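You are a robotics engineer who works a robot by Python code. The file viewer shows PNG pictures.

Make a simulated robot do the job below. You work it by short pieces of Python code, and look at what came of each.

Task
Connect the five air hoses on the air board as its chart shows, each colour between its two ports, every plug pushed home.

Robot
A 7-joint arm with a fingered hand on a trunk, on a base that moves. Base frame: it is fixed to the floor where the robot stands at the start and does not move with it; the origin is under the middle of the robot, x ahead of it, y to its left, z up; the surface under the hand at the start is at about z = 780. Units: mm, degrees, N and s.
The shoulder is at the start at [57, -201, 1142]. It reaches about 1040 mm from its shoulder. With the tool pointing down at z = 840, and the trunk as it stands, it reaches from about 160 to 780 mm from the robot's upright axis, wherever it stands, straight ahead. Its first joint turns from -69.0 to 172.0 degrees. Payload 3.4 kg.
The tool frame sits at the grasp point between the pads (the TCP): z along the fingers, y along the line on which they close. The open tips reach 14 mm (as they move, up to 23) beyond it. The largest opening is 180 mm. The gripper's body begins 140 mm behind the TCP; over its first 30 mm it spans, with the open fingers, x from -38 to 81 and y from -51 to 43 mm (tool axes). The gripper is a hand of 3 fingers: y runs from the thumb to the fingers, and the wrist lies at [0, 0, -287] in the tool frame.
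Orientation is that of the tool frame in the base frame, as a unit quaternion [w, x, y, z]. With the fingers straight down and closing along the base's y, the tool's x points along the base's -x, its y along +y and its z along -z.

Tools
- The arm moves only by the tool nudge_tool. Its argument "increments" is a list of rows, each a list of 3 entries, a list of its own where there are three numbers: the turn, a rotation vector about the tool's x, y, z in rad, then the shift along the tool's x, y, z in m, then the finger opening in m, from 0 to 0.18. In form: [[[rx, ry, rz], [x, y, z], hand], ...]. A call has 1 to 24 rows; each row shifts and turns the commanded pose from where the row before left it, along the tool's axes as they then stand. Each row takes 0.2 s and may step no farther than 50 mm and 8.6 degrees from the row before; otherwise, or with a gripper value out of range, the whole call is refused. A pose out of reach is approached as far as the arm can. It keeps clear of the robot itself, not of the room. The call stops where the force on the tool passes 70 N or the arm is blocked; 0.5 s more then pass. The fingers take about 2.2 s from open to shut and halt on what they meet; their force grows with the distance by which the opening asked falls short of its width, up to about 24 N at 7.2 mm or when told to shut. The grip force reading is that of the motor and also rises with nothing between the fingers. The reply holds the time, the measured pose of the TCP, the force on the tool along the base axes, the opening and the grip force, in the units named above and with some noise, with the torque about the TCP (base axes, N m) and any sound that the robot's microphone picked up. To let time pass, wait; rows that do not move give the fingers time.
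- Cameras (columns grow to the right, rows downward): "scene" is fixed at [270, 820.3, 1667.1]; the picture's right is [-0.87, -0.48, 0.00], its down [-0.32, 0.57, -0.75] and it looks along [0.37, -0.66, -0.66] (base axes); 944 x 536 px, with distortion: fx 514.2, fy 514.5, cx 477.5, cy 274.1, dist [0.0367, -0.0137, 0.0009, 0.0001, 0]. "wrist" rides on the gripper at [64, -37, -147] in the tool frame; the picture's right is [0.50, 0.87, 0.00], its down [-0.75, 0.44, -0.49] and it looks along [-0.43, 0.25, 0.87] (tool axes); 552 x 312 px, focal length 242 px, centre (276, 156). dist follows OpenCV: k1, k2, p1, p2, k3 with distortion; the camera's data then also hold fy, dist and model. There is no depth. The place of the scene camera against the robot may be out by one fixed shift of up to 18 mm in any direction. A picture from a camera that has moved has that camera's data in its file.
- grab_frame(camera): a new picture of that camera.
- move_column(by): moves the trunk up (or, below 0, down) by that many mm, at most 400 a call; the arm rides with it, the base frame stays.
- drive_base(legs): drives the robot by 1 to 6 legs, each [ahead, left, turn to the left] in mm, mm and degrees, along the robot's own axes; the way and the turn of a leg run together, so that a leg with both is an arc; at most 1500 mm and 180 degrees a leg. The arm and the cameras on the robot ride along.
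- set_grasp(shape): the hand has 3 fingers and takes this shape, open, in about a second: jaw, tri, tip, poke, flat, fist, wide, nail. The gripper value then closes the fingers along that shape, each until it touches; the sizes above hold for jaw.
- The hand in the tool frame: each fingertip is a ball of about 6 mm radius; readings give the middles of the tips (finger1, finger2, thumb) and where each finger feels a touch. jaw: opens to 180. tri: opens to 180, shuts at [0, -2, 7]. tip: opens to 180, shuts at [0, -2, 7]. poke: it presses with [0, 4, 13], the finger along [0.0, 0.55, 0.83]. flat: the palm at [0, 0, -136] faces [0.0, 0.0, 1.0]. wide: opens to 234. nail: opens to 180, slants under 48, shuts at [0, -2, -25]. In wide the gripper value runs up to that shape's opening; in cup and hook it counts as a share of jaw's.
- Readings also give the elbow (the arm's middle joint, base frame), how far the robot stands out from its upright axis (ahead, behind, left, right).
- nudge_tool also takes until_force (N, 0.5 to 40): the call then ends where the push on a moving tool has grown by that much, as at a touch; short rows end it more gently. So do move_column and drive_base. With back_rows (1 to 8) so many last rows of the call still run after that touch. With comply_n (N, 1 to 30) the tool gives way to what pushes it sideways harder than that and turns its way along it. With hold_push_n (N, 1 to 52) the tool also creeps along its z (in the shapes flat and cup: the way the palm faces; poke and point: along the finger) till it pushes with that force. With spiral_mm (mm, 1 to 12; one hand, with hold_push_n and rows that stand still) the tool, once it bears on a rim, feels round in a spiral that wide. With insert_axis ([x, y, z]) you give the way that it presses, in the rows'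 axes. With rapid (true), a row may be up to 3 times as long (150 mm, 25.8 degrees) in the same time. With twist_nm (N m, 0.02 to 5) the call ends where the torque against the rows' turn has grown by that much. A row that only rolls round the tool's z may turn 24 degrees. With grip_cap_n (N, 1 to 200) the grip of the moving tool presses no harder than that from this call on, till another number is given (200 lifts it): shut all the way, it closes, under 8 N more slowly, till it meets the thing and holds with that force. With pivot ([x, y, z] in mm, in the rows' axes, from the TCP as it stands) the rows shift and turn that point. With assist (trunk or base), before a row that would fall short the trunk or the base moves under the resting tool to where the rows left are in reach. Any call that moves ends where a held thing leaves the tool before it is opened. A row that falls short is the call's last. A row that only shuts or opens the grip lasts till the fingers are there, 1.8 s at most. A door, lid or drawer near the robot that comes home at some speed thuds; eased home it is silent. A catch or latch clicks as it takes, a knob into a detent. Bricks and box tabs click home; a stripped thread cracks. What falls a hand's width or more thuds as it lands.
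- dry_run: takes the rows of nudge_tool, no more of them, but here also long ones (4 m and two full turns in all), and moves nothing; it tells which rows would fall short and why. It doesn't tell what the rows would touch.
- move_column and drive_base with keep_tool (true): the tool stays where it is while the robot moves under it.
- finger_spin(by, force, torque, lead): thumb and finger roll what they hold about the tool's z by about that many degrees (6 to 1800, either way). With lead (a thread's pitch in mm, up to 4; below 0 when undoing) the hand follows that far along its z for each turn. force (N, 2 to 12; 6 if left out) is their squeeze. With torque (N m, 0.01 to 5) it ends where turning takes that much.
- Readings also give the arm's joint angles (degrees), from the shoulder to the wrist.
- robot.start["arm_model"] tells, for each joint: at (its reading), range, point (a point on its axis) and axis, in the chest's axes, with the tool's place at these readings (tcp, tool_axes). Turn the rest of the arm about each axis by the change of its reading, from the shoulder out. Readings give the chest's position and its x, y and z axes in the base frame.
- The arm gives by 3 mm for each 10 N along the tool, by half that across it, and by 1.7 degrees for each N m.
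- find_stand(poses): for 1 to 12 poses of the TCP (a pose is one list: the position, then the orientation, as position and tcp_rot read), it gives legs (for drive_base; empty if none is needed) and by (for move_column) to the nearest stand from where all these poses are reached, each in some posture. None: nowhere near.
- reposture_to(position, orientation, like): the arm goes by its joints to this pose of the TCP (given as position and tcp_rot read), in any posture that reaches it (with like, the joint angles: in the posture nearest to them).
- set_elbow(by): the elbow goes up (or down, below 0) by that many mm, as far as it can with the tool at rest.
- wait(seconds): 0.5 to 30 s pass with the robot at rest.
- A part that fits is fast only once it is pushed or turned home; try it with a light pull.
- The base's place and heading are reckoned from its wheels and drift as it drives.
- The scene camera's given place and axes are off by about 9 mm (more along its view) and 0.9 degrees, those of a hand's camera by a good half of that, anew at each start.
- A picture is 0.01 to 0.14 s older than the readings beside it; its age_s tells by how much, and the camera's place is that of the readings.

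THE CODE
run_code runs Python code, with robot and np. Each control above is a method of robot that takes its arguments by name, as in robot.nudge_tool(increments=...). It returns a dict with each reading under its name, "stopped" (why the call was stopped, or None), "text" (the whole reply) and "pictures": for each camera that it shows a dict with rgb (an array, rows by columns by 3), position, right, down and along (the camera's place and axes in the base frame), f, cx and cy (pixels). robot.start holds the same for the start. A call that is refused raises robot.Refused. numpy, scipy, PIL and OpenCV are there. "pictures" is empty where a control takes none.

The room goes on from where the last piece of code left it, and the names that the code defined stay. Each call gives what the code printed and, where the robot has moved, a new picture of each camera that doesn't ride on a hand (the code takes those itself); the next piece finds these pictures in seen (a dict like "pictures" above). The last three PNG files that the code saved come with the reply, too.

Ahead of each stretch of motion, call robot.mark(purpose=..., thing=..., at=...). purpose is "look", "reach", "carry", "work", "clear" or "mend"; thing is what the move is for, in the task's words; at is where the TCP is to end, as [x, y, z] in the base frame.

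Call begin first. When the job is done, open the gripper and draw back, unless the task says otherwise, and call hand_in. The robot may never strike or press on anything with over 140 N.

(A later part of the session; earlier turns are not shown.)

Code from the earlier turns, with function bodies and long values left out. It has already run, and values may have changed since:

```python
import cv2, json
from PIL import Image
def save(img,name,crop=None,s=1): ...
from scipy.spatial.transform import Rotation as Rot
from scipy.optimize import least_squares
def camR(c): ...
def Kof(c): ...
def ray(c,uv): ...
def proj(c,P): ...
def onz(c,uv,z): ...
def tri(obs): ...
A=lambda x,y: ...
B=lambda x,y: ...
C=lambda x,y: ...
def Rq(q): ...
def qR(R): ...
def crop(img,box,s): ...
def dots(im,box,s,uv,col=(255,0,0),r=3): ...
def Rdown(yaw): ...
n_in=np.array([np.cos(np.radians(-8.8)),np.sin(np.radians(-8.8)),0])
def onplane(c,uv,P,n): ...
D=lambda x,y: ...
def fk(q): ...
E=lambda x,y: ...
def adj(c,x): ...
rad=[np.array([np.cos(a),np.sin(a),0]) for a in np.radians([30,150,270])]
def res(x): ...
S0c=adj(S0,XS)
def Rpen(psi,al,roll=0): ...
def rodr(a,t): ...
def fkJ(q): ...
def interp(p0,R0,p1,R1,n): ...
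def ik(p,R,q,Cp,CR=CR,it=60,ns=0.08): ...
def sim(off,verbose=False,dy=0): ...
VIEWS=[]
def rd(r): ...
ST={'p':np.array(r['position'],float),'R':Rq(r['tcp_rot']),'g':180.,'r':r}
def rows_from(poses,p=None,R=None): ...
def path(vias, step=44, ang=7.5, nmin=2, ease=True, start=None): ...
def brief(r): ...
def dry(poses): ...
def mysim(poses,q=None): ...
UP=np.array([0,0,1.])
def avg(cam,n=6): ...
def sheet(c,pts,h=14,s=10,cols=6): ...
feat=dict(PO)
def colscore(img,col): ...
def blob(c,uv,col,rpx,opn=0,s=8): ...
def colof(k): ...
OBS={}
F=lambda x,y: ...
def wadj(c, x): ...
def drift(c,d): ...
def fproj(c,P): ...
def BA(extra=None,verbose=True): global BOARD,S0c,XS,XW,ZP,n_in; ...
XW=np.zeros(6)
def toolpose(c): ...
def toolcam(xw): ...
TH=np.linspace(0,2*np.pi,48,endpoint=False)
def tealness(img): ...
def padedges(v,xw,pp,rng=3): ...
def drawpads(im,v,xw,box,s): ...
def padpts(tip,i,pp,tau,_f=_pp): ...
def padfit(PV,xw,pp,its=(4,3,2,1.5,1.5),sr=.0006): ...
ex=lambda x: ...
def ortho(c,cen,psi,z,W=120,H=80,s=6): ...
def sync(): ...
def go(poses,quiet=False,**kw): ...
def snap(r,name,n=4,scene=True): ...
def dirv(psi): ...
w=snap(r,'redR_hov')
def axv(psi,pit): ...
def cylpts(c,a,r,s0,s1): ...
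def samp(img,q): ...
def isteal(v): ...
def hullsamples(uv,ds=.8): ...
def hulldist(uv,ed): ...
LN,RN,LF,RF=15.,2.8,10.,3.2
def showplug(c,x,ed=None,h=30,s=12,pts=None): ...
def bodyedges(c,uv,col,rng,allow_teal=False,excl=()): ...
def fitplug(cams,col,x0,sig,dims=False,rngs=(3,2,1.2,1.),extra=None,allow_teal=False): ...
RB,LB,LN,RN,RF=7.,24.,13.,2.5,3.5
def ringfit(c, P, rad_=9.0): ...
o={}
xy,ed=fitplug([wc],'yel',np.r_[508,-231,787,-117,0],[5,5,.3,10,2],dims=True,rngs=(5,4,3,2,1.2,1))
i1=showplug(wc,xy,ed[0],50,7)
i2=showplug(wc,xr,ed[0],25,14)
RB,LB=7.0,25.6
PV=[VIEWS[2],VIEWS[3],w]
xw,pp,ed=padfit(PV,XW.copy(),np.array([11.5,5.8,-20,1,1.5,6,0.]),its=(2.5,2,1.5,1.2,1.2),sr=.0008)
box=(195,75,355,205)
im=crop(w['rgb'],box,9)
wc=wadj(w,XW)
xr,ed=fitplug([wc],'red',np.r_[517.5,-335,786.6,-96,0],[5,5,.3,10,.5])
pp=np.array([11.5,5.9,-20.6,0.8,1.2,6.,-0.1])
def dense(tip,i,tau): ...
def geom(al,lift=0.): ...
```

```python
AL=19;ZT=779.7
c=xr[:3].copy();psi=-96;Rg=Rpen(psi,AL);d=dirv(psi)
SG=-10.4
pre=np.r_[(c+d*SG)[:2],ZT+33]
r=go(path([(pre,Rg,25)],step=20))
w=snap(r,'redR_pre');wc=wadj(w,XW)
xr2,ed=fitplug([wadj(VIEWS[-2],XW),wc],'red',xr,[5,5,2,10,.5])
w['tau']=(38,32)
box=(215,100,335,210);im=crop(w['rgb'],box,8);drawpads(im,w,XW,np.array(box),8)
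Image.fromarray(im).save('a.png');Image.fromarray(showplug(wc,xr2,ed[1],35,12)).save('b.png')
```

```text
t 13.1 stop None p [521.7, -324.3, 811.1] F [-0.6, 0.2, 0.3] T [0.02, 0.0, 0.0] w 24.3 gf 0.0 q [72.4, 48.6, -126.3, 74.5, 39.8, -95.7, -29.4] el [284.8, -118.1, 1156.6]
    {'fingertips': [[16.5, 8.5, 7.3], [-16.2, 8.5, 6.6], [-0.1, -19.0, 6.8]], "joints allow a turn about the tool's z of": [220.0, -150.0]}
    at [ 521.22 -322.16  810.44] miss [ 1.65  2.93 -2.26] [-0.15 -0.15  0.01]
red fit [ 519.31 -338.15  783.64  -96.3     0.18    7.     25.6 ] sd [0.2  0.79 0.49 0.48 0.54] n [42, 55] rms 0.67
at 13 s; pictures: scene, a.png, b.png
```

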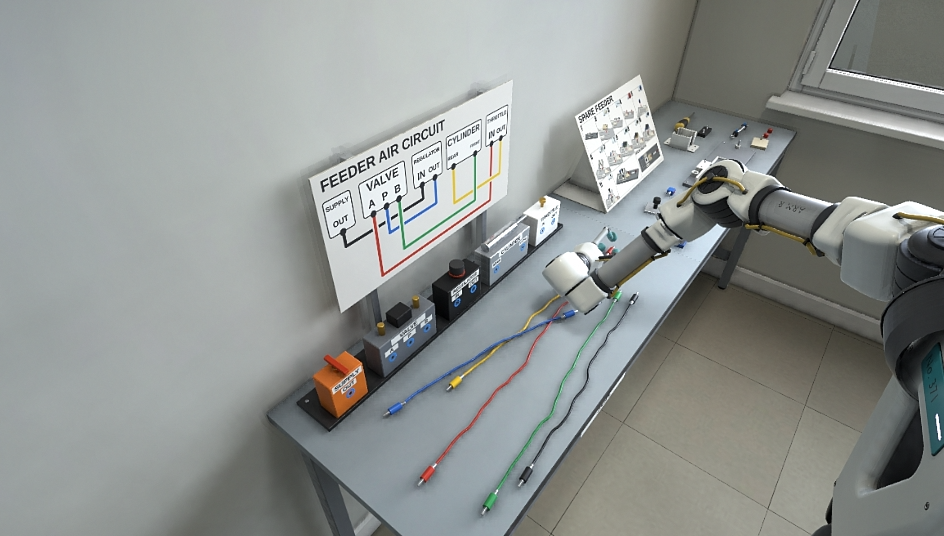

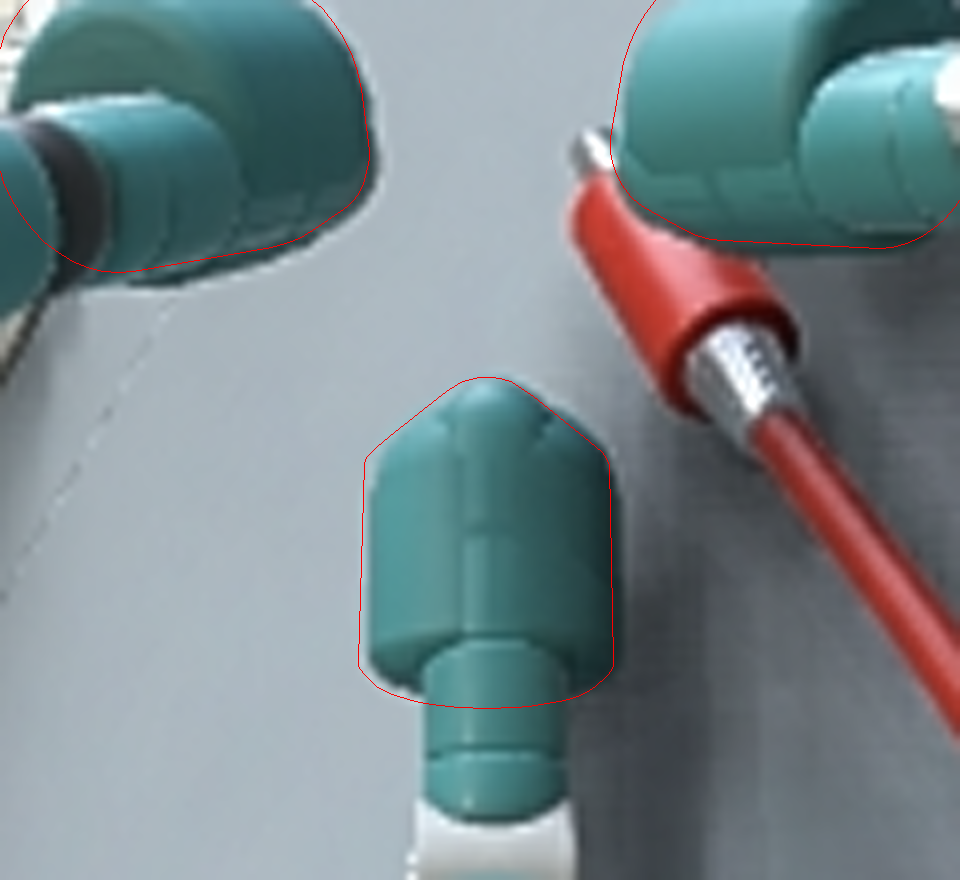

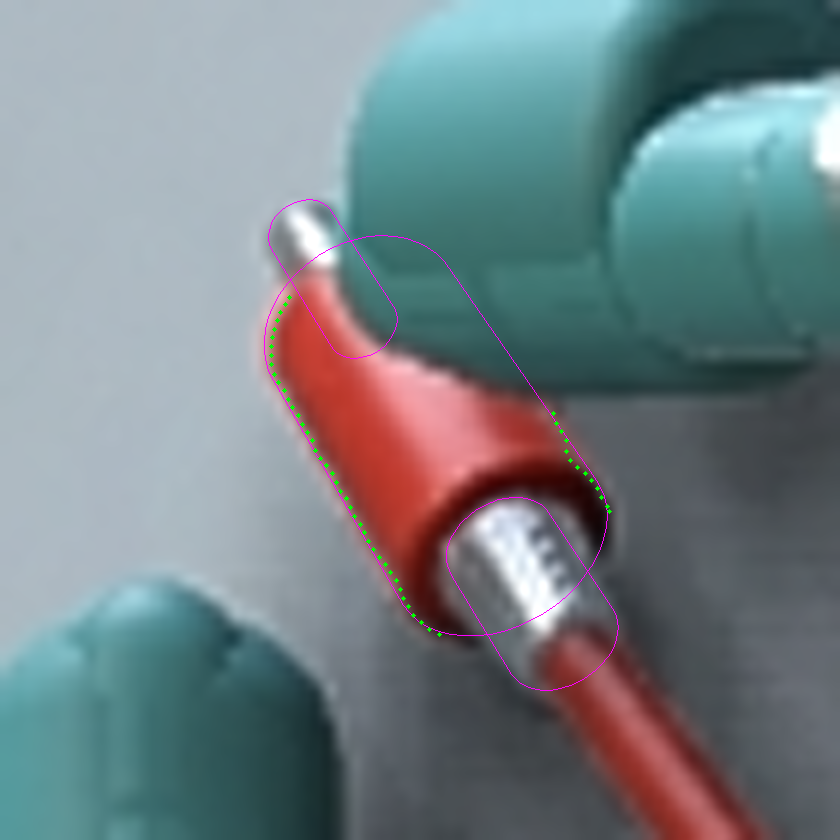

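```python
T=[]
for i in range(4):
    r=robot.wait(seconds=0.5);c_=avg('wrist',1);p_,R_=toolpose(c_)
    print(r['clock'],r['position'],p_,r['joint angles'],r['contact_force'],c_['age_s'],r['fingertips'])
    a=cv2.cvtColor(c_['rgb'],cv2.COLOR_RGB2GRAY).astype(np.float32)[130:200,280:330];b=cv2.cvtColor(w['rgb'],cv2.COLOR_RGB2GRAY).astype(np.float32)[130:200,280:330]
    print('   shift',cv2.phaseCorrelate(a,b)[0])
print(w['ps'])
```

```text
13.6 [521.8, -323.9, 811.2] [ 521.42 -321.75  810.63] [72.4, 48.6, -126.2, 74.5, 39.8, -95.8, -29.4] [0.5, 0.5, 0.4] 0.033 [[16.5, 8.5, 7.3], [-16.2, 8.5, 6.6], [-0.1, -19.0, 6.8]]
   shift (-0.03763966203678493, 0.4320214490017875)
14.1 [521.8, -324.0, 811.2] [ 521.42 -321.75  810.63] [72.4, 48.6, -126.2, 74.5, 39.8, -95.8, -29.4] [0.3, -0.2, -0.2] 0.043 [[16.5, 8.5, 7.3], [-16.2, 8.5, 6.6], [-0.1, -19.0, 6.8]]
   shift (-0.07492513088912389, 0.4518807247441501)
14.6 [521.8, -324.0, 811.2] [ 521.42 -321.75  810.53] [72.4, 48.6, -126.2, 74.5, 39.8, -95.8, -29.4] [-0.1, 0.0, -0.7] 0.02 [[16.5, 8.5, 7.3], [-16.2, 8.5, 6.6], [-0.1, -19.0, 6.8]]
   shift (-0.022038078970680886, 0.4203054252536873)
15.2 [521.8, -324.0, 811.2] [ 521.42 -321.85  810.63] [72.4, 48.6, -126.2, 74.5, 39.8, -95.8, -29.4] [0.0, 0.1, 0.2] 0.03 [[16.5, 8.5, 7.3], [-16.2, 8.5, 6.6], [-0.1, -19.0, 6.8]]
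   shift (0.05431931417554736, 0.417818028041232)
[[ 470.5 -189.   892.8]
 [ 470.5 -189.   892.8]
 [ 470.5 -189.   892.8]
 [ 470.5 -189.   892.8]]
at 15 s; pictures: scene
```

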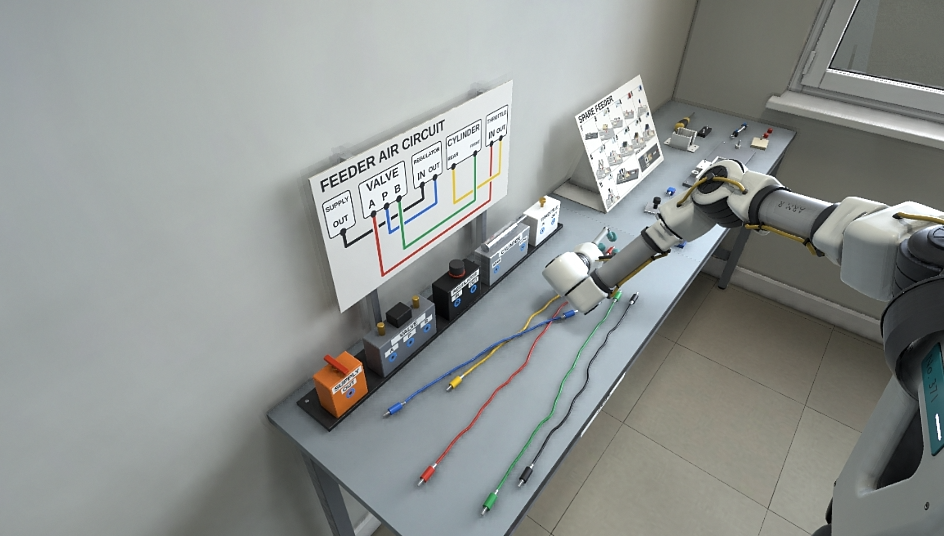

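```python
def fkr(r):
    p,R,_=fk(np.array(r['joint angles']));CRr=np.array(r['chest axes']).T;return CRr@p+r['chest position'],CRr@R
for v in VIEWS:
    pf,Rf=fkr(v['r']);pc,Rc=toolpose(v);pr=np.array(v['r']['position']);Rr=Rq(v['r']['tcp_rot'])
    print(v['name'],'read-cam',pr-pc,'fk-read',pf-pr,'fk-cam',pf-pc,'rot read-cam',np.degrees(Rot.from_matrix(Rr@Rc.T).as_rotvec()),v['r']['chest position'],v['r']['trunk travel left (down, up)'])
print(r['text'])
for z in(784.5,786.5,788.5):
    x_,ed=fitplug([wc],'red',np.r_[519,-335,z,-96,0],[5,5,.1,10,.5])
    print('  TCP rel plug: fwd',(w['p']-x_[:3])@d,'left',(w['p']-x_[:3])@np.cross(UP,d))
```

```text
start read-cam [ 0.83 -1.09  0.8 ] fk-read [-4.61  3.29  1.67] fk-cam [-3.77  2.2   2.47] rot read-cam [ 0.04 -0.02  0.01] [42.1, -3.2, 1142.8] [-250.0, 292.0]
drove read-cam [-1.13 -0.43 -0.66] fk-read [-5.29  2.91  4.43] fk-cam [-6.42  2.48  3.77] rot read-cam [-0.13 -0.08 -0.04] [43.6, 349.7, 1144.6] [-250.0, 292.0]
raised read-cam [-0.14 -0.92  0.82] fk-read [-6.    2.47  2.67] fk-cam [-6.14  1.55  3.5 ] rot read-cam [ 0.07  0.05 -0.05] [14.1, 349.5, 1261.8] [-370.0, 172.0]
blueR_far read-cam [-1.   -1.91  0.53] fk-read [-3.    1.42  3.11] fk-cam [-4.01 -0.49  3.64] rot read-cam [0.07 0.07 0.01] [15.0, 348.8, 1271.4] [-370.0, 172.0]
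redR_hov read-cam [-0.22 -0.03  2.12] fk-read [-2.93  1.76  0.59] fk-cam [-3.16  1.73  2.7 ] rot read-cam [0.05 0.06 0.11] [14.6, 346.4, 1262.1] [-370.0, 172.0]
redR_pre read-cam [ 0.48 -2.14  0.66] fk-read [-4.13  1.71  3.64] fk-cam [-3.65 -0.44  4.31] rot read-cam [ 0.14  0.09 -0.02] [13.4, 346.0, 1264.1] [-370.0, 172.0]
clock: 15.2
position: [521.8, -324.0, 811.2]
tcp_rot: [-0.03, 0.043, 0.813, -0.58]
contact_force: [0.0, 0.1, 0.2]
mean force: [0.13, -0.15, -0.07]
wrist_torque: [-0.03, -0.03, -0.02]
grip_width: 24.3
grasp_force: 0.1
shape: jaw
fingertips: [[16.5, 8.5, 7.3], [-16.2, 8.5, 6.6], [-0.1, -19.0, 6.8]]
joint angles: [72.4, 48.6, -126.2, 74.5, 39.8, -95.8, -29.4]
elbow: [286.5, -117.5, 1158.5]
trunk travel left (down, up): [-370.0, 172.0]
robot x, y, heading: [5.6, 352.0, 0.3]
stands out: [598.0, 260.0, 260.0, 703.0]
chest position: [13.4, 346.0, 1264.1]
chest axes: [[0.9996, 0.0074, -0.0284], [-0.0073, 1.0, 0.0054], [0.0285, -0.0052, 0.9996]]
red fit [ 518.99 -336.25  784.48  -96.51   -0.06    7.     25.6 ] sd [0.09 0.3  0.1  0.58 0.47] n [56] rms 0.37
  TCP rel plug: fwd -14.248626909773046 left 0.744553598603141
red fit [ 518.06 -333.52  786.45  -96.76   -0.38    6.99   25.6 ] sd [0.1  0.35 0.12 0.67 0.63] n [57] rms 0.62
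  TCP rel plug: fwd -11.630181835938725 left 1.9516834571858337
red fit [ 517.11 -330.82  788.43  -96.66   -1.1     6.99   25.6 ] sd [0.12 0.41 0.14 0.98 1.2 ] n [57] rms 0.94
  TCP rel plug: fwd -9.050169537841404 left 3.184968448160177
at 15 s; pictures: none, as the robot has not moved
```

```python
def sync():
    c=avg('wrist',1);pc,Rc=toolpose(c);r=ST['r'];ST['p']=(pc+np.array(r['position']))/2
    ST['R']=Rot.from_matrix([Rc,Rq(r['tcp_rot'])]).mean().as_matrix();return ST['p']
ST['r']=r;sync()
l=np.cross(UP,d);p=ST['p'].copy();R=ST['R']
ps=[(p+(d*2.5-l*1.2)*min(1,(i+1)/3)-UP*(i+1)*1.0,R,25) for i in range(13)]
r=go(ps,until_force=2.5);print(r['text'])
w=snap(r,'redR_touch');wc=wadj(w,XW)
save(w['rgb'],'a.png',(215,100,335,210),8)
```

```text
t 18.6 stop None p [519.2, -325.3, 801.3] F [-0.1, 0.1, 2.7] T [0.1, 0.04, 0.01] w 24.1 gf 0.0 q [70.0, 48.7, -124.0, 73.1, 38.4, -95.3, -29.8] el [283.1, -117.2, 1146.3]
    {'fingertips': [[16.0, 8.2, 6.8], [-16.2, 8.5, 6.6], [-0.1, -19.0, 6.8]], 'touch': [[38.9, 27.3, -18.9], [-38.8, 27.4, -18.4], None], "joints allow a turn about the tool's z of": [220.0, -150.0]}
    at [ 519.01 -325.46  800.42] miss [-1.14 -0.18  2.5 ] [ 0.06 -0.09  0.01]
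clock: 18.6
position: [519.2, -325.3, 801.3]
tcp_rot: [-0.029, 0.043, 0.813, -0.58]
contact_force: [-0.1, 0.1, 2.7]
wrist_torque: [0.1, 0.04, 0.01]
grip_width: 24.1
grasp_force: 0.0
shape: jaw
fingertips: [[16.0, 8.2, 6.8], [-16.2, 8.5, 6.6], [-0.1, -19.0, 6.8]]
touch: [[38.9, 27.3, -18.9], [-38.8, 27.4, -18.4], -]
joint angles: [70.0, 48.7, -124.0, 73.1, 38.4, -95.3, -29.8]
elbow: [283.1, -117.2, 1146.3]
joints allow a turn about the tool's z of: [220.0, -150.0]
trunk travel left (down, up): [-370.0, 172.0]
robot x, y, heading: [5.6, 352.0, 0.3]
stands out: [595.0, 260.0, 260.0, 706.0]
chest position: [13.6, 346.1, 1263.1]
chest axes: [[0.9996, 0.0074, -0.029], [-0.0073, 1.0, 0.0051], [0.029, -0.0048, 0.9996]]
at 19 s; pictures: scene, a.png
```

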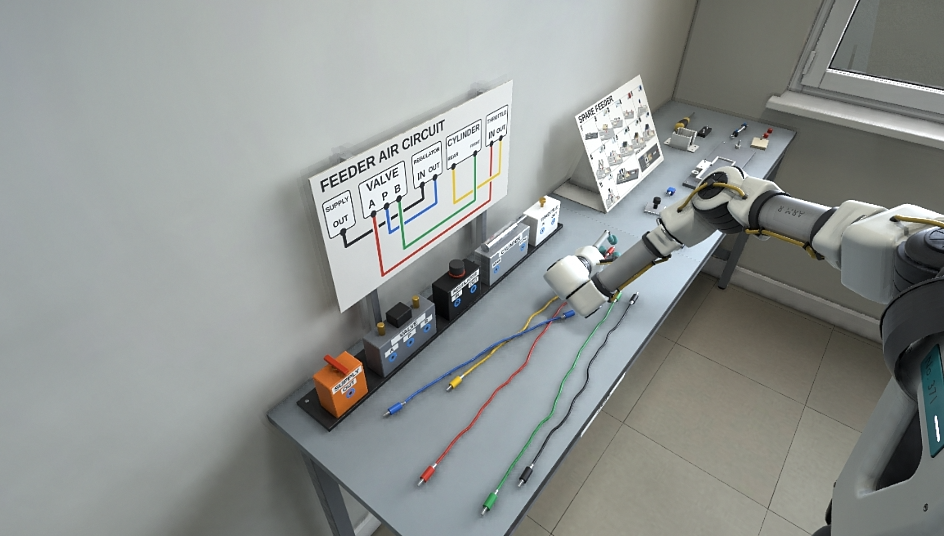

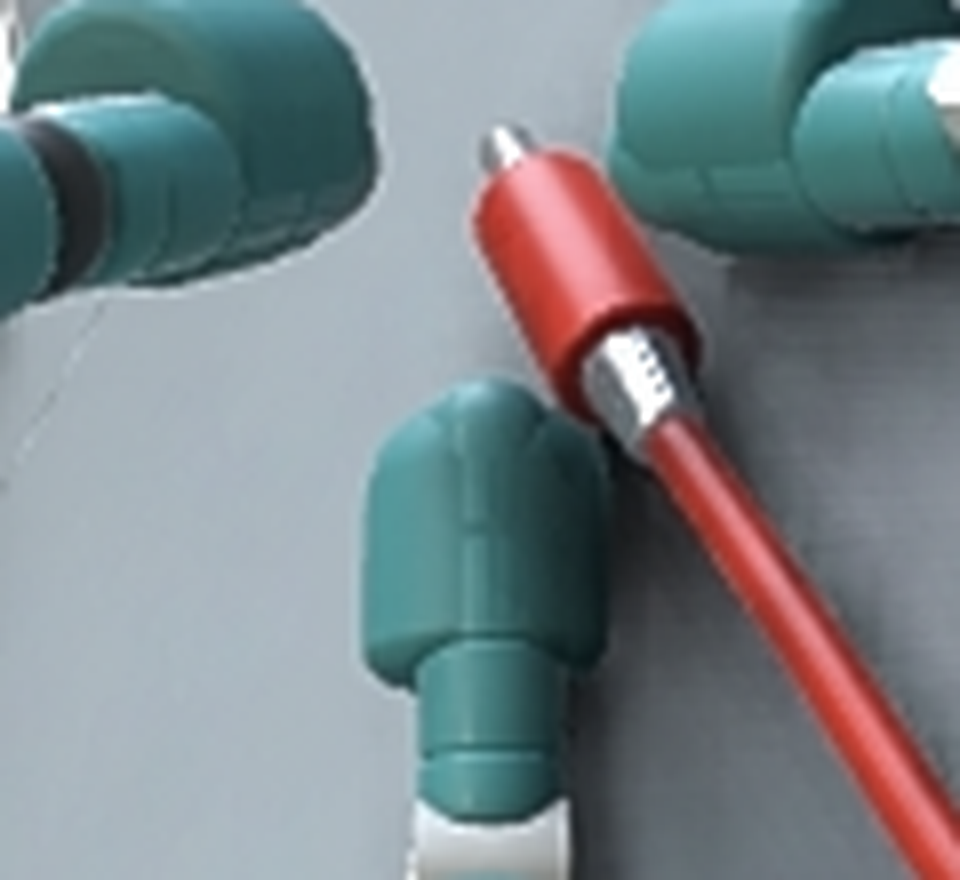

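```python
zt=w['p'][2]+(w['R']@np.array([38.9,27.3,-18.7]))[2];print('table in this view',zt,(w['R']@np.array([-38.9,27.3,-18.7]))[2])
for sz in(.1,3):
    x_,ed=fitplug([wc],'red',np.r_[518,-335,zt+7,-96,0],[5,5,sz,10,.5])
    print('  TCP rel plug: fwd',(w['p']-x_[:3])@d,'left',(w['p']-x_[:3])@l,'up',(w['p']-x_[:3])[2],'tips',[((w['p']+w['R']@t-x_[:3])@np.array([d,l,UP]).T).round(1) for t in np.array(r['fingertips'])])
Image.fromarray(showplug(wc,x_,ed[0],35,12)).save('a.png')
save(w['rgb'],'b.png',(250,70,460,200),6)
tc=toolcam(XW)
for off in(6,7,8):
  for uv in[F(884,254),F(1068,315)]:
    t=np.cross([0,0,1.],rad[0]);q=onplane(tc,uv,-t*off,t);print(off,q@rad[0],q[2],end=' | ')
  print()
```

```text
table in this view 779.6488907264917 -19.571036347669672
red fit [ 518.69 -333.47  786.62  -97.62   -0.15    7.     25.6 ] sd [0.09 0.34 0.11 0.63 0.52] n [63] rms 0.51
  TCP rel plug: fwd -7.817972783522771 left -0.6807497321673488 up 12.91567115331361 tips [array([ -4.1, -16.6,   2.9]), array([-4.3, 15.6,  2.8]), array([ 4.8, -0.7, 28.7])]
red fit [ 519.6  -337.12  784.59  -96.75   -0.      7.     25.6 ] sd [0.34 1.32 0.73 0.62 0.48] n [64] rms 0.44
  TCP rel plug: fwd -11.346995554980337 left -1.9718714527570953 up 14.947467014774247 tips [array([ -7.6, -17.9,   4.9]), array([-7.9, 14.3,  4.8]), array([ 1.3, -1.9, 30.7])]
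6 50.22223723267181 -21.970631736431244 | 6 62.70427407453792 -70.27210565985817 | 
7 49.92170303714052 -24.330334702354307 | 7 62.16829020324118 -71.72069399614642 | 
8 49.62116884160924 -26.690037668277355 | 8 61.63230633194443 -73.16928233243468 |
at 19 s; pictures: a.png, b.png
```

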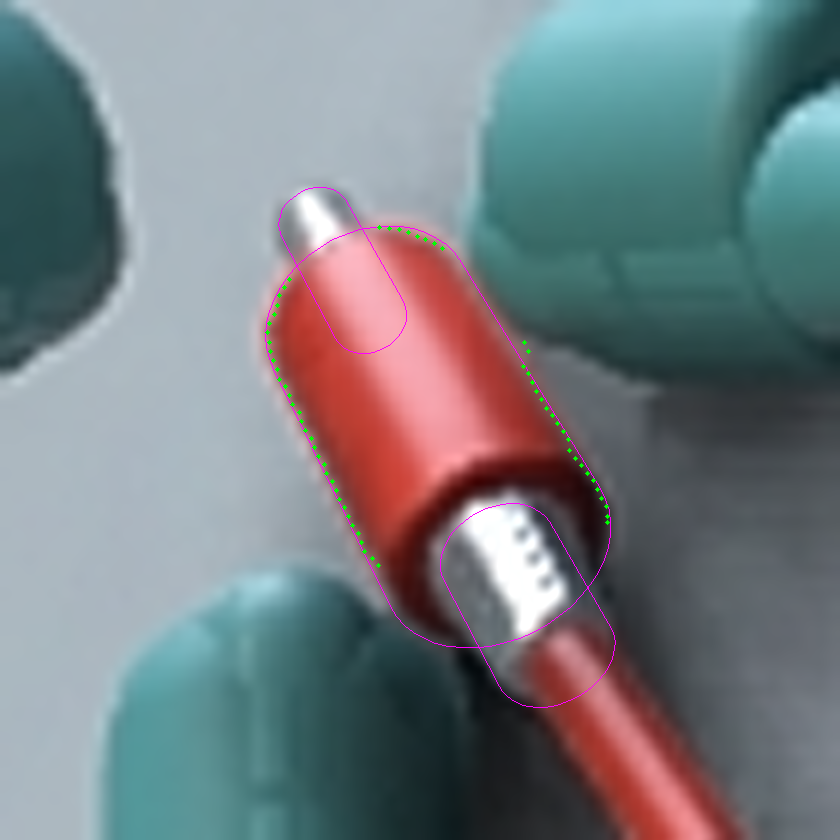

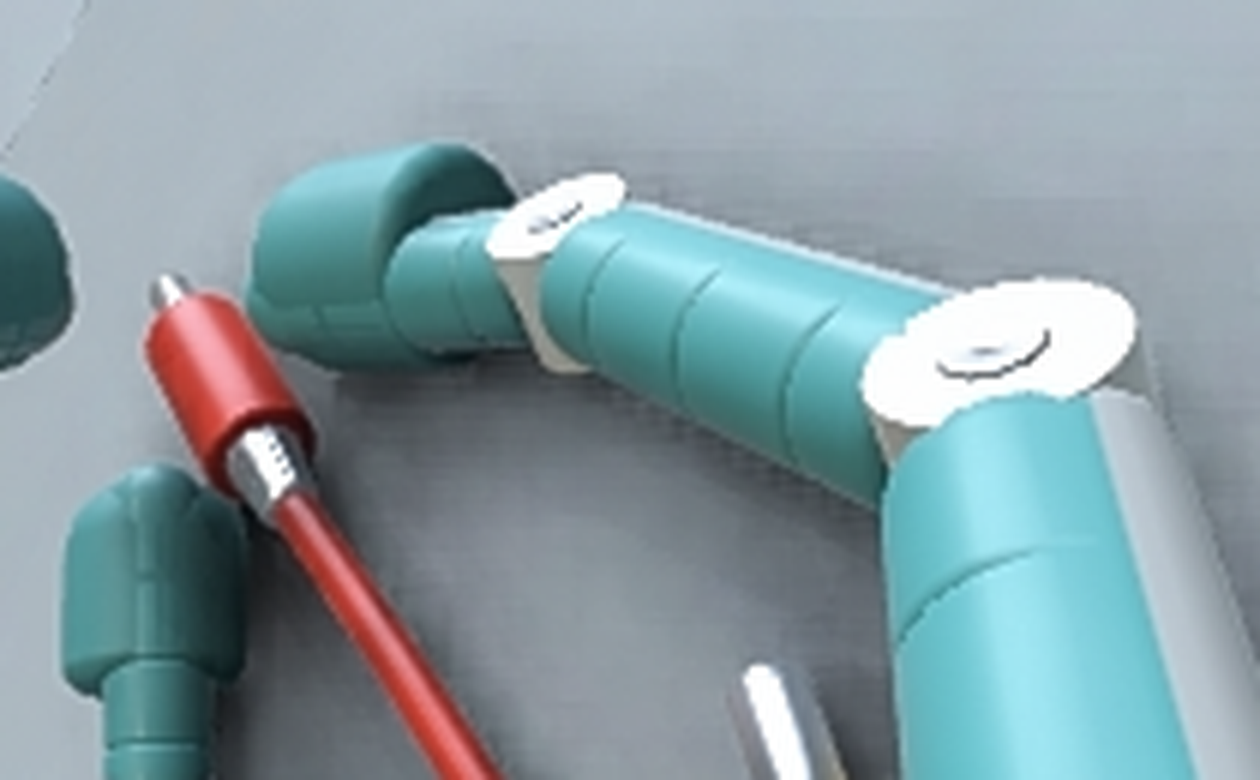

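```python
robot.mark(purpose='reach',thing='red hose, right plug',at=[519,-326,797])
p=ST['p'].copy();R=ST['R'].copy()
def pitchR(R,deg,d): return Rot.from_rotvec(np.cross(UP,d)*np.radians(deg)).as_matrix()@R   # + : nose down
ps=[(p+l*.3-UP*.8,pitchR(R,2,d),21),(p+l*.5-UP*1.8,pitchR(R,4,d),18),(p+l*.5-UP*2.5,pitchR(R,5,d),16),(p+l*.5-UP*2.5,pitchR(R,5,d),0),(p+l*.5-UP*2.5,pitchR(R,5,d),0)]
r=go(ps)
w=snap(r,'redR_shut');wc=wadj(w,XW)
save(w['rgb'],'a.png',(215,100,335,210),8)
```

```text
t 21.6 stop stopped in row 5: the held thing left the tool; the commanded pose is now the measured one p [520.2, -329.1, 800.6] F [-0.8, 0.7, 2.2] T [0.02, 0.0, 0.01] w 0.0 gf 19.6 q [71.5, 51.4, -122.2, 75.9, 39.4, -92.7, -31.7] el [275.1, -132.7, 1160.3]
    {'mean force': [-0.29, -2.04, 6.11], 'fingertips': [[8.4, -0.1, 7.0], [-8.0, 2.0, 8.2], [0.2, -8.0, 7.5]], 'touch': [[6.4, 1.9, 13.0], [-5.5, 4.1, 11.4], None], "joints allow a turn about the tool's z of": [220.0, -140.0], 'stopped in row 5': 'the held thing left the tool; the commanded pose is now the measured one'}
    at [ 520.01 -328.9   801.01] miss [ 0.5  -3.38  3.09] [-0.2   0.03 -0.08]
at 22 s; pictures: scene, a.png
```

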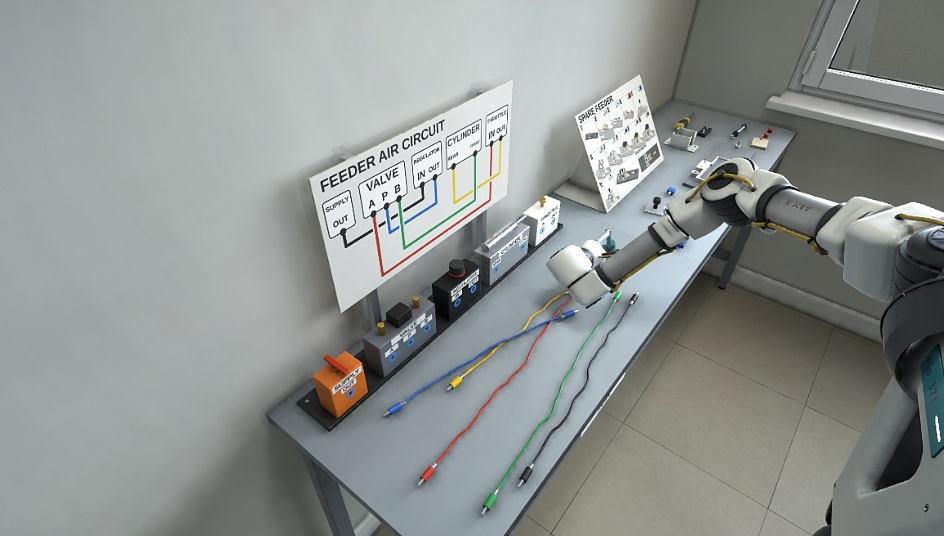

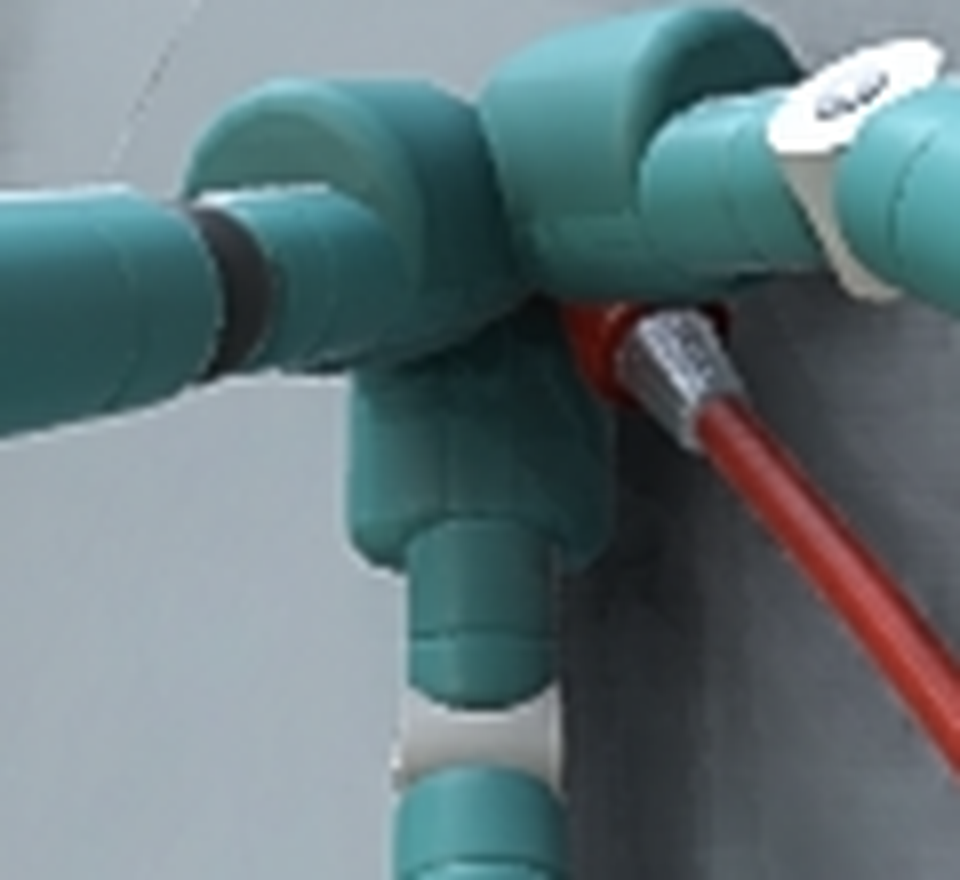

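```python
xt,_=fitplug([wadj(VIEWS[-2],XW)],'red',np.r_[518.7,-333.5,786.6,-97,0],[5,5,.1,10,.5])
print(r['text'])
a=axv(xt[3],0);l2=np.cross(UP,a);Fm=np.array([a,l2,UP])
for t in list(r['fingertips'])+[t for t in r['touch'] if t]: print(t,Fm@(w['p']+w['R']@np.array(t)-xt[:3]))
Image.fromarray(showplug(wc,xt,None,40,12)).save('a.png')
save(w['rgb'],'b.png',None,2.5)
u,v=proj(S0c,xt[:3])[0].astype(int);save(w['S']['rgb'],'c.png',(u-50,v-40,u+40,v+50),10)
```

```text
red fit [ 518.71 -333.52  786.57  -97.62   -0.14    7.     25.6 ] sd [0.09 0.35 0.11 0.63 0.52] n [62] rms 0.5
clock: 21.6
position: [520.2, -329.1, 800.6]
tcp_rot: [-0.028, 0.044, 0.837, -0.544]
contact_force: [-0.8, 0.7, 2.2]
mean force: [-0.29, -2.04, 6.11]
wrist_torque: [0.02, 0.0, 0.01]
grip_width: 0.0
grasp_force: 19.6
shape: jaw
fingertips: [[8.4, -0.1, 7.0], [-8.0, 2.0, 8.2], [0.2, -8.0, 7.5]]
touch: [[6.4, 1.9, 13.0], [-5.5, 4.1, 11.4], -]
joint angles: [71.5, 51.4, -122.2, 75.9, 39.4, -92.7, -31.7]
elbow: [275.1, -132.7, 1160.3]
joints allow a turn about the tool's z of: [220.0, -140.0]
trunk travel left (down, up): [-370.0, 173.0]
robot x, y, heading: [5.5, 352.0, 0.3]
stands out: [596.0, 259.0, 260.0, 704.0]
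chest position: [13.4, 346.2, 1263.1]
chest axes: [[0.9996, 0.0075, -0.029], [-0.0073, 1.0, 0.005], [0.029, -0.0048, 0.9996]]
stopped in row 5: the held thing left the tool; the commanded pose is now the measured one
[8.4, -0.1, 7.0] [ 1.73 -7.77 12.09]
[-8.0, 2.0, 8.2] [1.58 8.64 9.77]
[0.2, -8.0, 7.5] [ 5.15  0.48 19.17]
[6.4, 1.9, 13.0] [ 6.38 -5.63  7.86]
[-5.5, 4.1, 11.4] [3.73 6.21 6.55]
at 22 s; pictures: a.png, b.png, c.png
```

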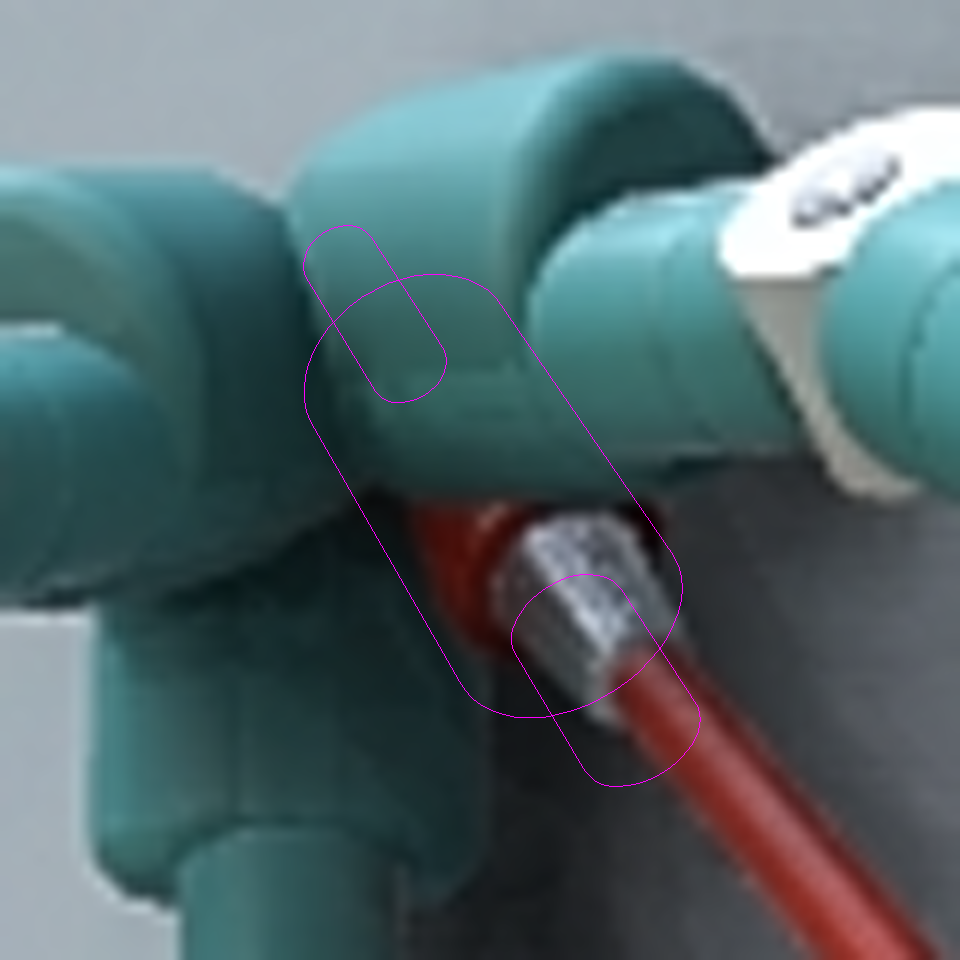

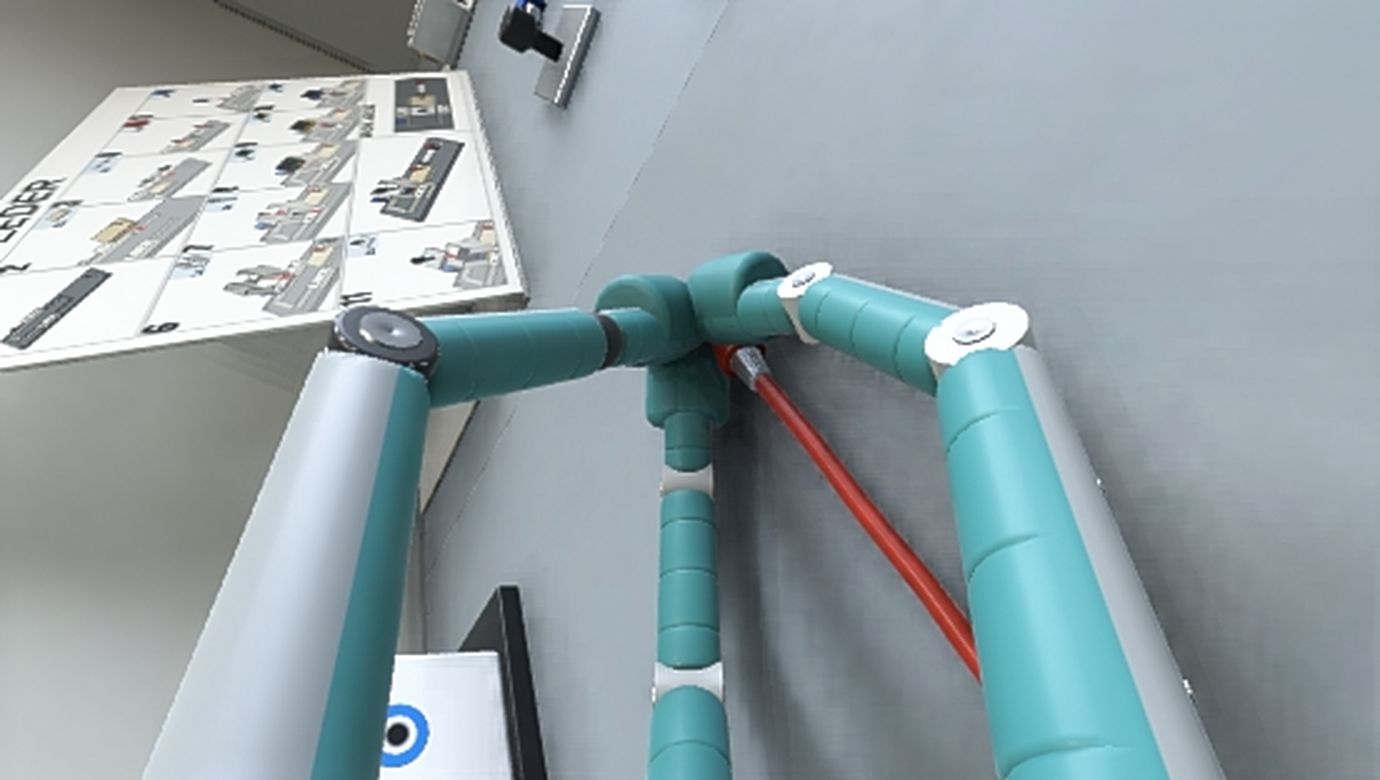

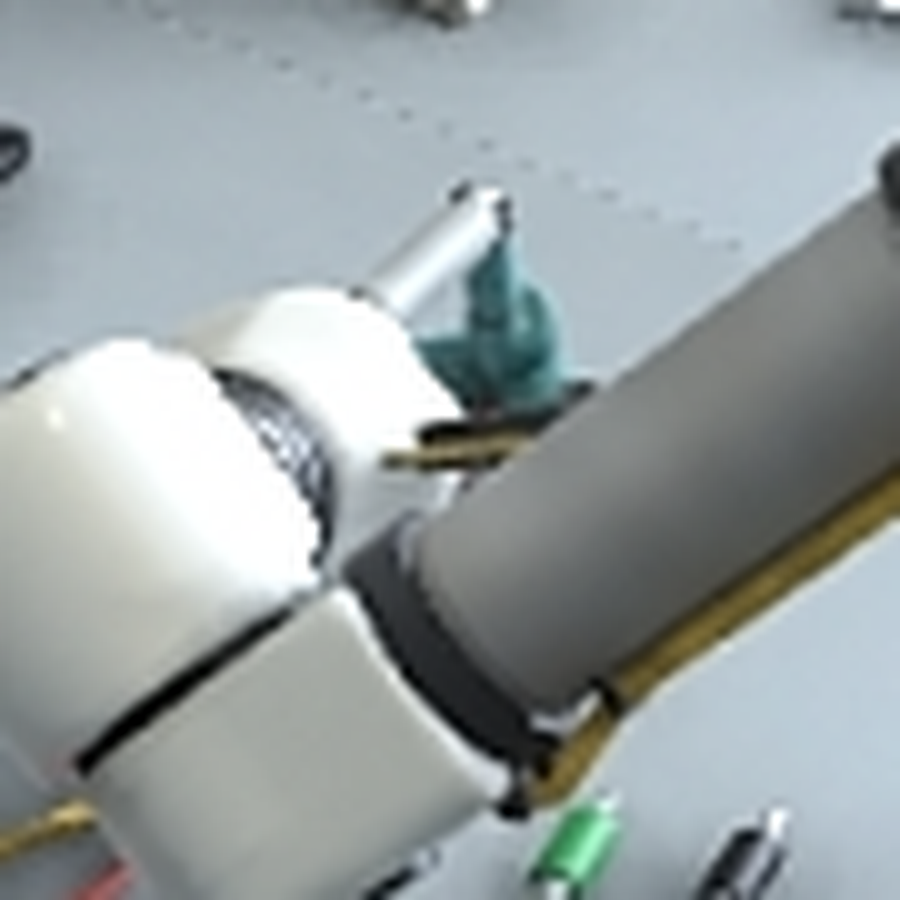

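```python
robot.mark(purpose='mend',thing='red hose, right plug',at=[519,-331,797])
p=ST['p'].copy();Rg=Rpen(-97,29)
R=ST['R'].copy();mids=interp(p,R,p,Rg,3)
r=go([(p,mids[0][1],14),(p,mids[1][1],26),(p,Rg,26)])
w=snap(r,'redR_reopen');wc=wadj(w,XW)
def rel(w,x,r=None):
    r=r or w['r'];a=axv(x[3],x[4]);l2=np.cross(UP,a);l2/=np.linalg.norm(l2);Fm=np.array([a,l2,np.cross(a,l2)])
    print('  in plug axes (fwd,left,up): TCP',Fm@(w['p']-x[:3]),'tips',[(Fm@(w['p']+w['R']@np.array(t)-x[:3])).round(1) for t in r['fingertips']],'touch',[(Fm@(w['p']+w['R']@np.array(t)-x[:3])).round(1) for t in r.get('touch',[]) if t])
x_,ed=fitplug([wc],'red',np.r_[518.5,-338,786.6,-97,0],[5,5,.1,10,.5],rngs=(5,4,3,2,1.2,1));rel(w,x_)
Image.fromarray(showplug(wc,x_,ed[0],40,12)).save('a.png')
```

```text
t 24.4 stop None p [519.4, -330.2, 800.1] F [-0.4, -0.2, 0.4] T [0.02, -0.02, 0.01] w 26.8 gf 0.1 q [72.9, 53.9, -120.0, 77.9, 41.6, -90.5, -33.9] el [264.3, -138.5, 1169.9]
    {'fingertips': [[16.9, 10.0, 6.8], [-16.8, 9.3, 7.1], [-0.2, -19.0, 6.7]], "joints allow a turn about the tool's z of": [260.0, -140.0]}
    at [ 519.59 -329.44  799.64] miss [-0.42 -0.54 -1.37] [-0.04 -0.04 -0.03]
red fit [ 520.31 -334.97  786.56  -94.39   -0.32    6.99   25.6 ] sd [0.07 0.23 0.11 0.48 0.58] n [81] rms 0.42
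  in plug axes (fwd,left,up): TCP [-6.32 -1.01 12.59] tips [array([ -5.9, -17.9,   0.5]), array([-3.8, 15.7,  1. ]), array([ 8.6, -1.5, 26.1])] touch []
at 24 s; pictures: scene, a.png
```

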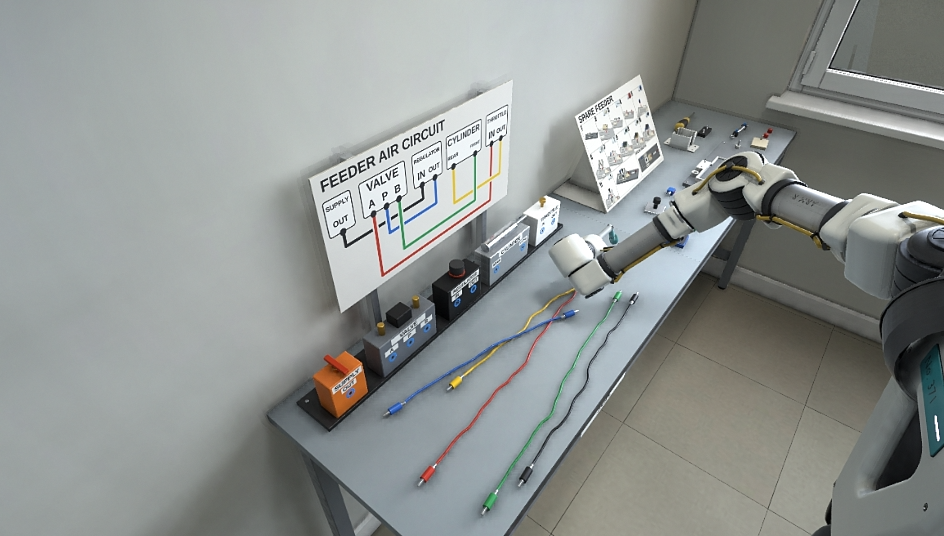

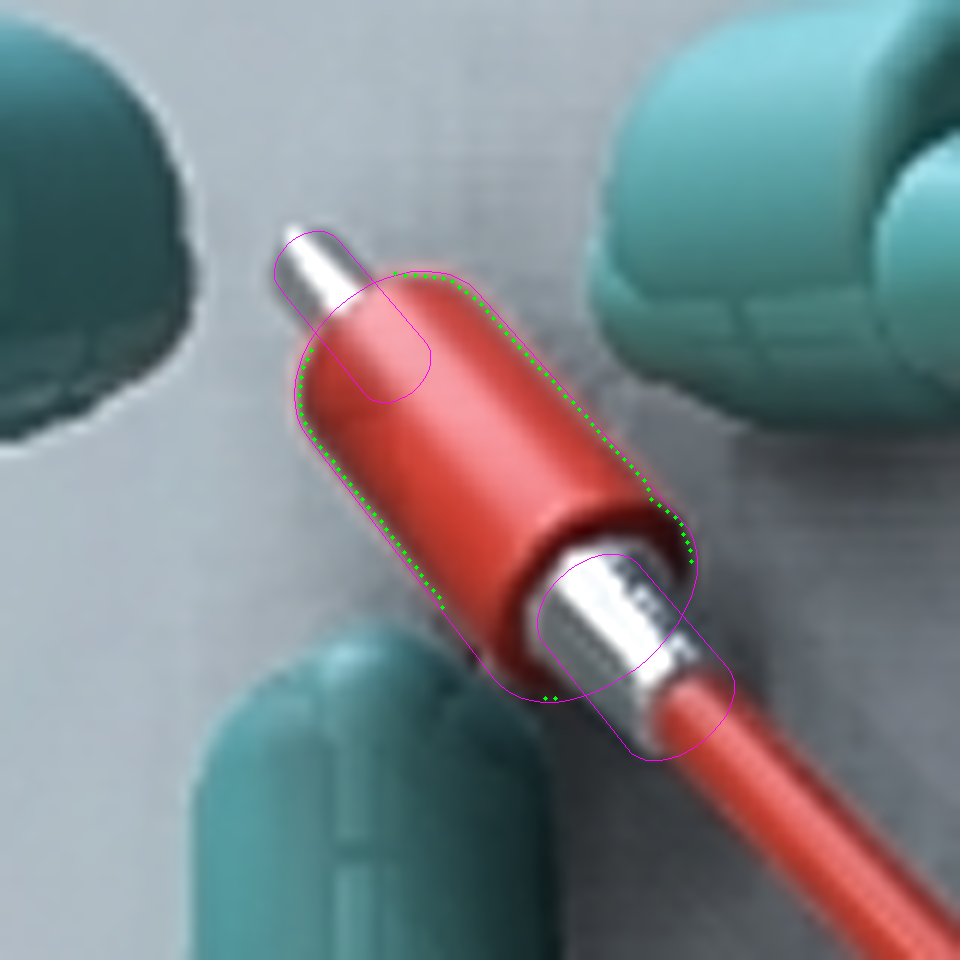

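```python
psi=-94.6;d=dirv(psi);l=np.cross(UP,d);Rg=Rpen(psi,29);p=ST['p'].copy()
Rs=[m[1] for m in interp(p,ST['R'],p,Rg,2)]
ps=[(p+l*.5-UP*.5,Rs[0],24),(p+l*1-UP*1.2,Rg,22)]+[(p+l*1-UP*(1.2+.8*i),Rg,22) for i in range(1,8)]
r=go(ps,until_force=2.5)
w=snap(r,'redR_touch2');wc=wadj(w,XW)
def tablez(w):
    t=[x for x in w['r'].get('touch',[]) if x];return np.mean([(w['p']+w['R']@np.array(x))[2] for x in t]) if t else None
print('table',tablez(w))
x_,ed=fitplug([wc],'red',np.r_[x_[:2],786.6,x_[3],0],[5,5,.1,10,.5]);rel(w,x_)
Image.fromarray(showplug(wc,x_,ed[0],40,12)).save('a.png')
```

```text
t 26.2 stop stopped in row 6: the force on the tool changed by as much as was asked; the commanded pose now lies on the row's line, as far along as the tool got p [520.0, -329.1, 798.4] F [0.3, -0.5, 2.2] T [0.0, 0.0, -0.01] w 22.7 gf 0.0 q [72.8, 55.0, -120.5, 79.6, 39.5, -89.3, -34.3] el [258.8, -148.3, 1172.8]
    {'fingertips': [[15.2, 7.8, 6.9], [-15.4, 7.6, 6.4], [-0.5, -16.8, 7.1]], 'touch': [[22.3, 17.4, 7.1], [-22.0, 16.4, 6.3], None], "joints allow a turn about the tool's z of": [260.0, -140.0], 'stopped in row 6': "the force on the tool changed by as much as was asked; the commanded pose now lies on the row's line, as far along as the tool got"}
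    at [ 519.92 -329.26  797.15] miss [-0.67  0.26  4.31] [ 0.14  0.12 -0.07]
table 777.8817265325526
red fit [ 519.3  -334.24  786.54  -95.32   -0.41    6.99   25.6 ] sd [0.09 0.28 0.12 0.6  0.7 ] n [65] rms 0.67
  in plug axes (fwd,left,up): TCP [-4.92  0.09  9.33] tips [array([ -2.5, -15.1,  -0.8]), array([-3.1, 15.5, -0.4]), array([ 9.4,  0.8, 20.7])] touch [array([ -6.8, -22.3,  -9.3]), array([-7.5, 22. , -8.1])]
at 26 s; pictures: scene, a.png
```

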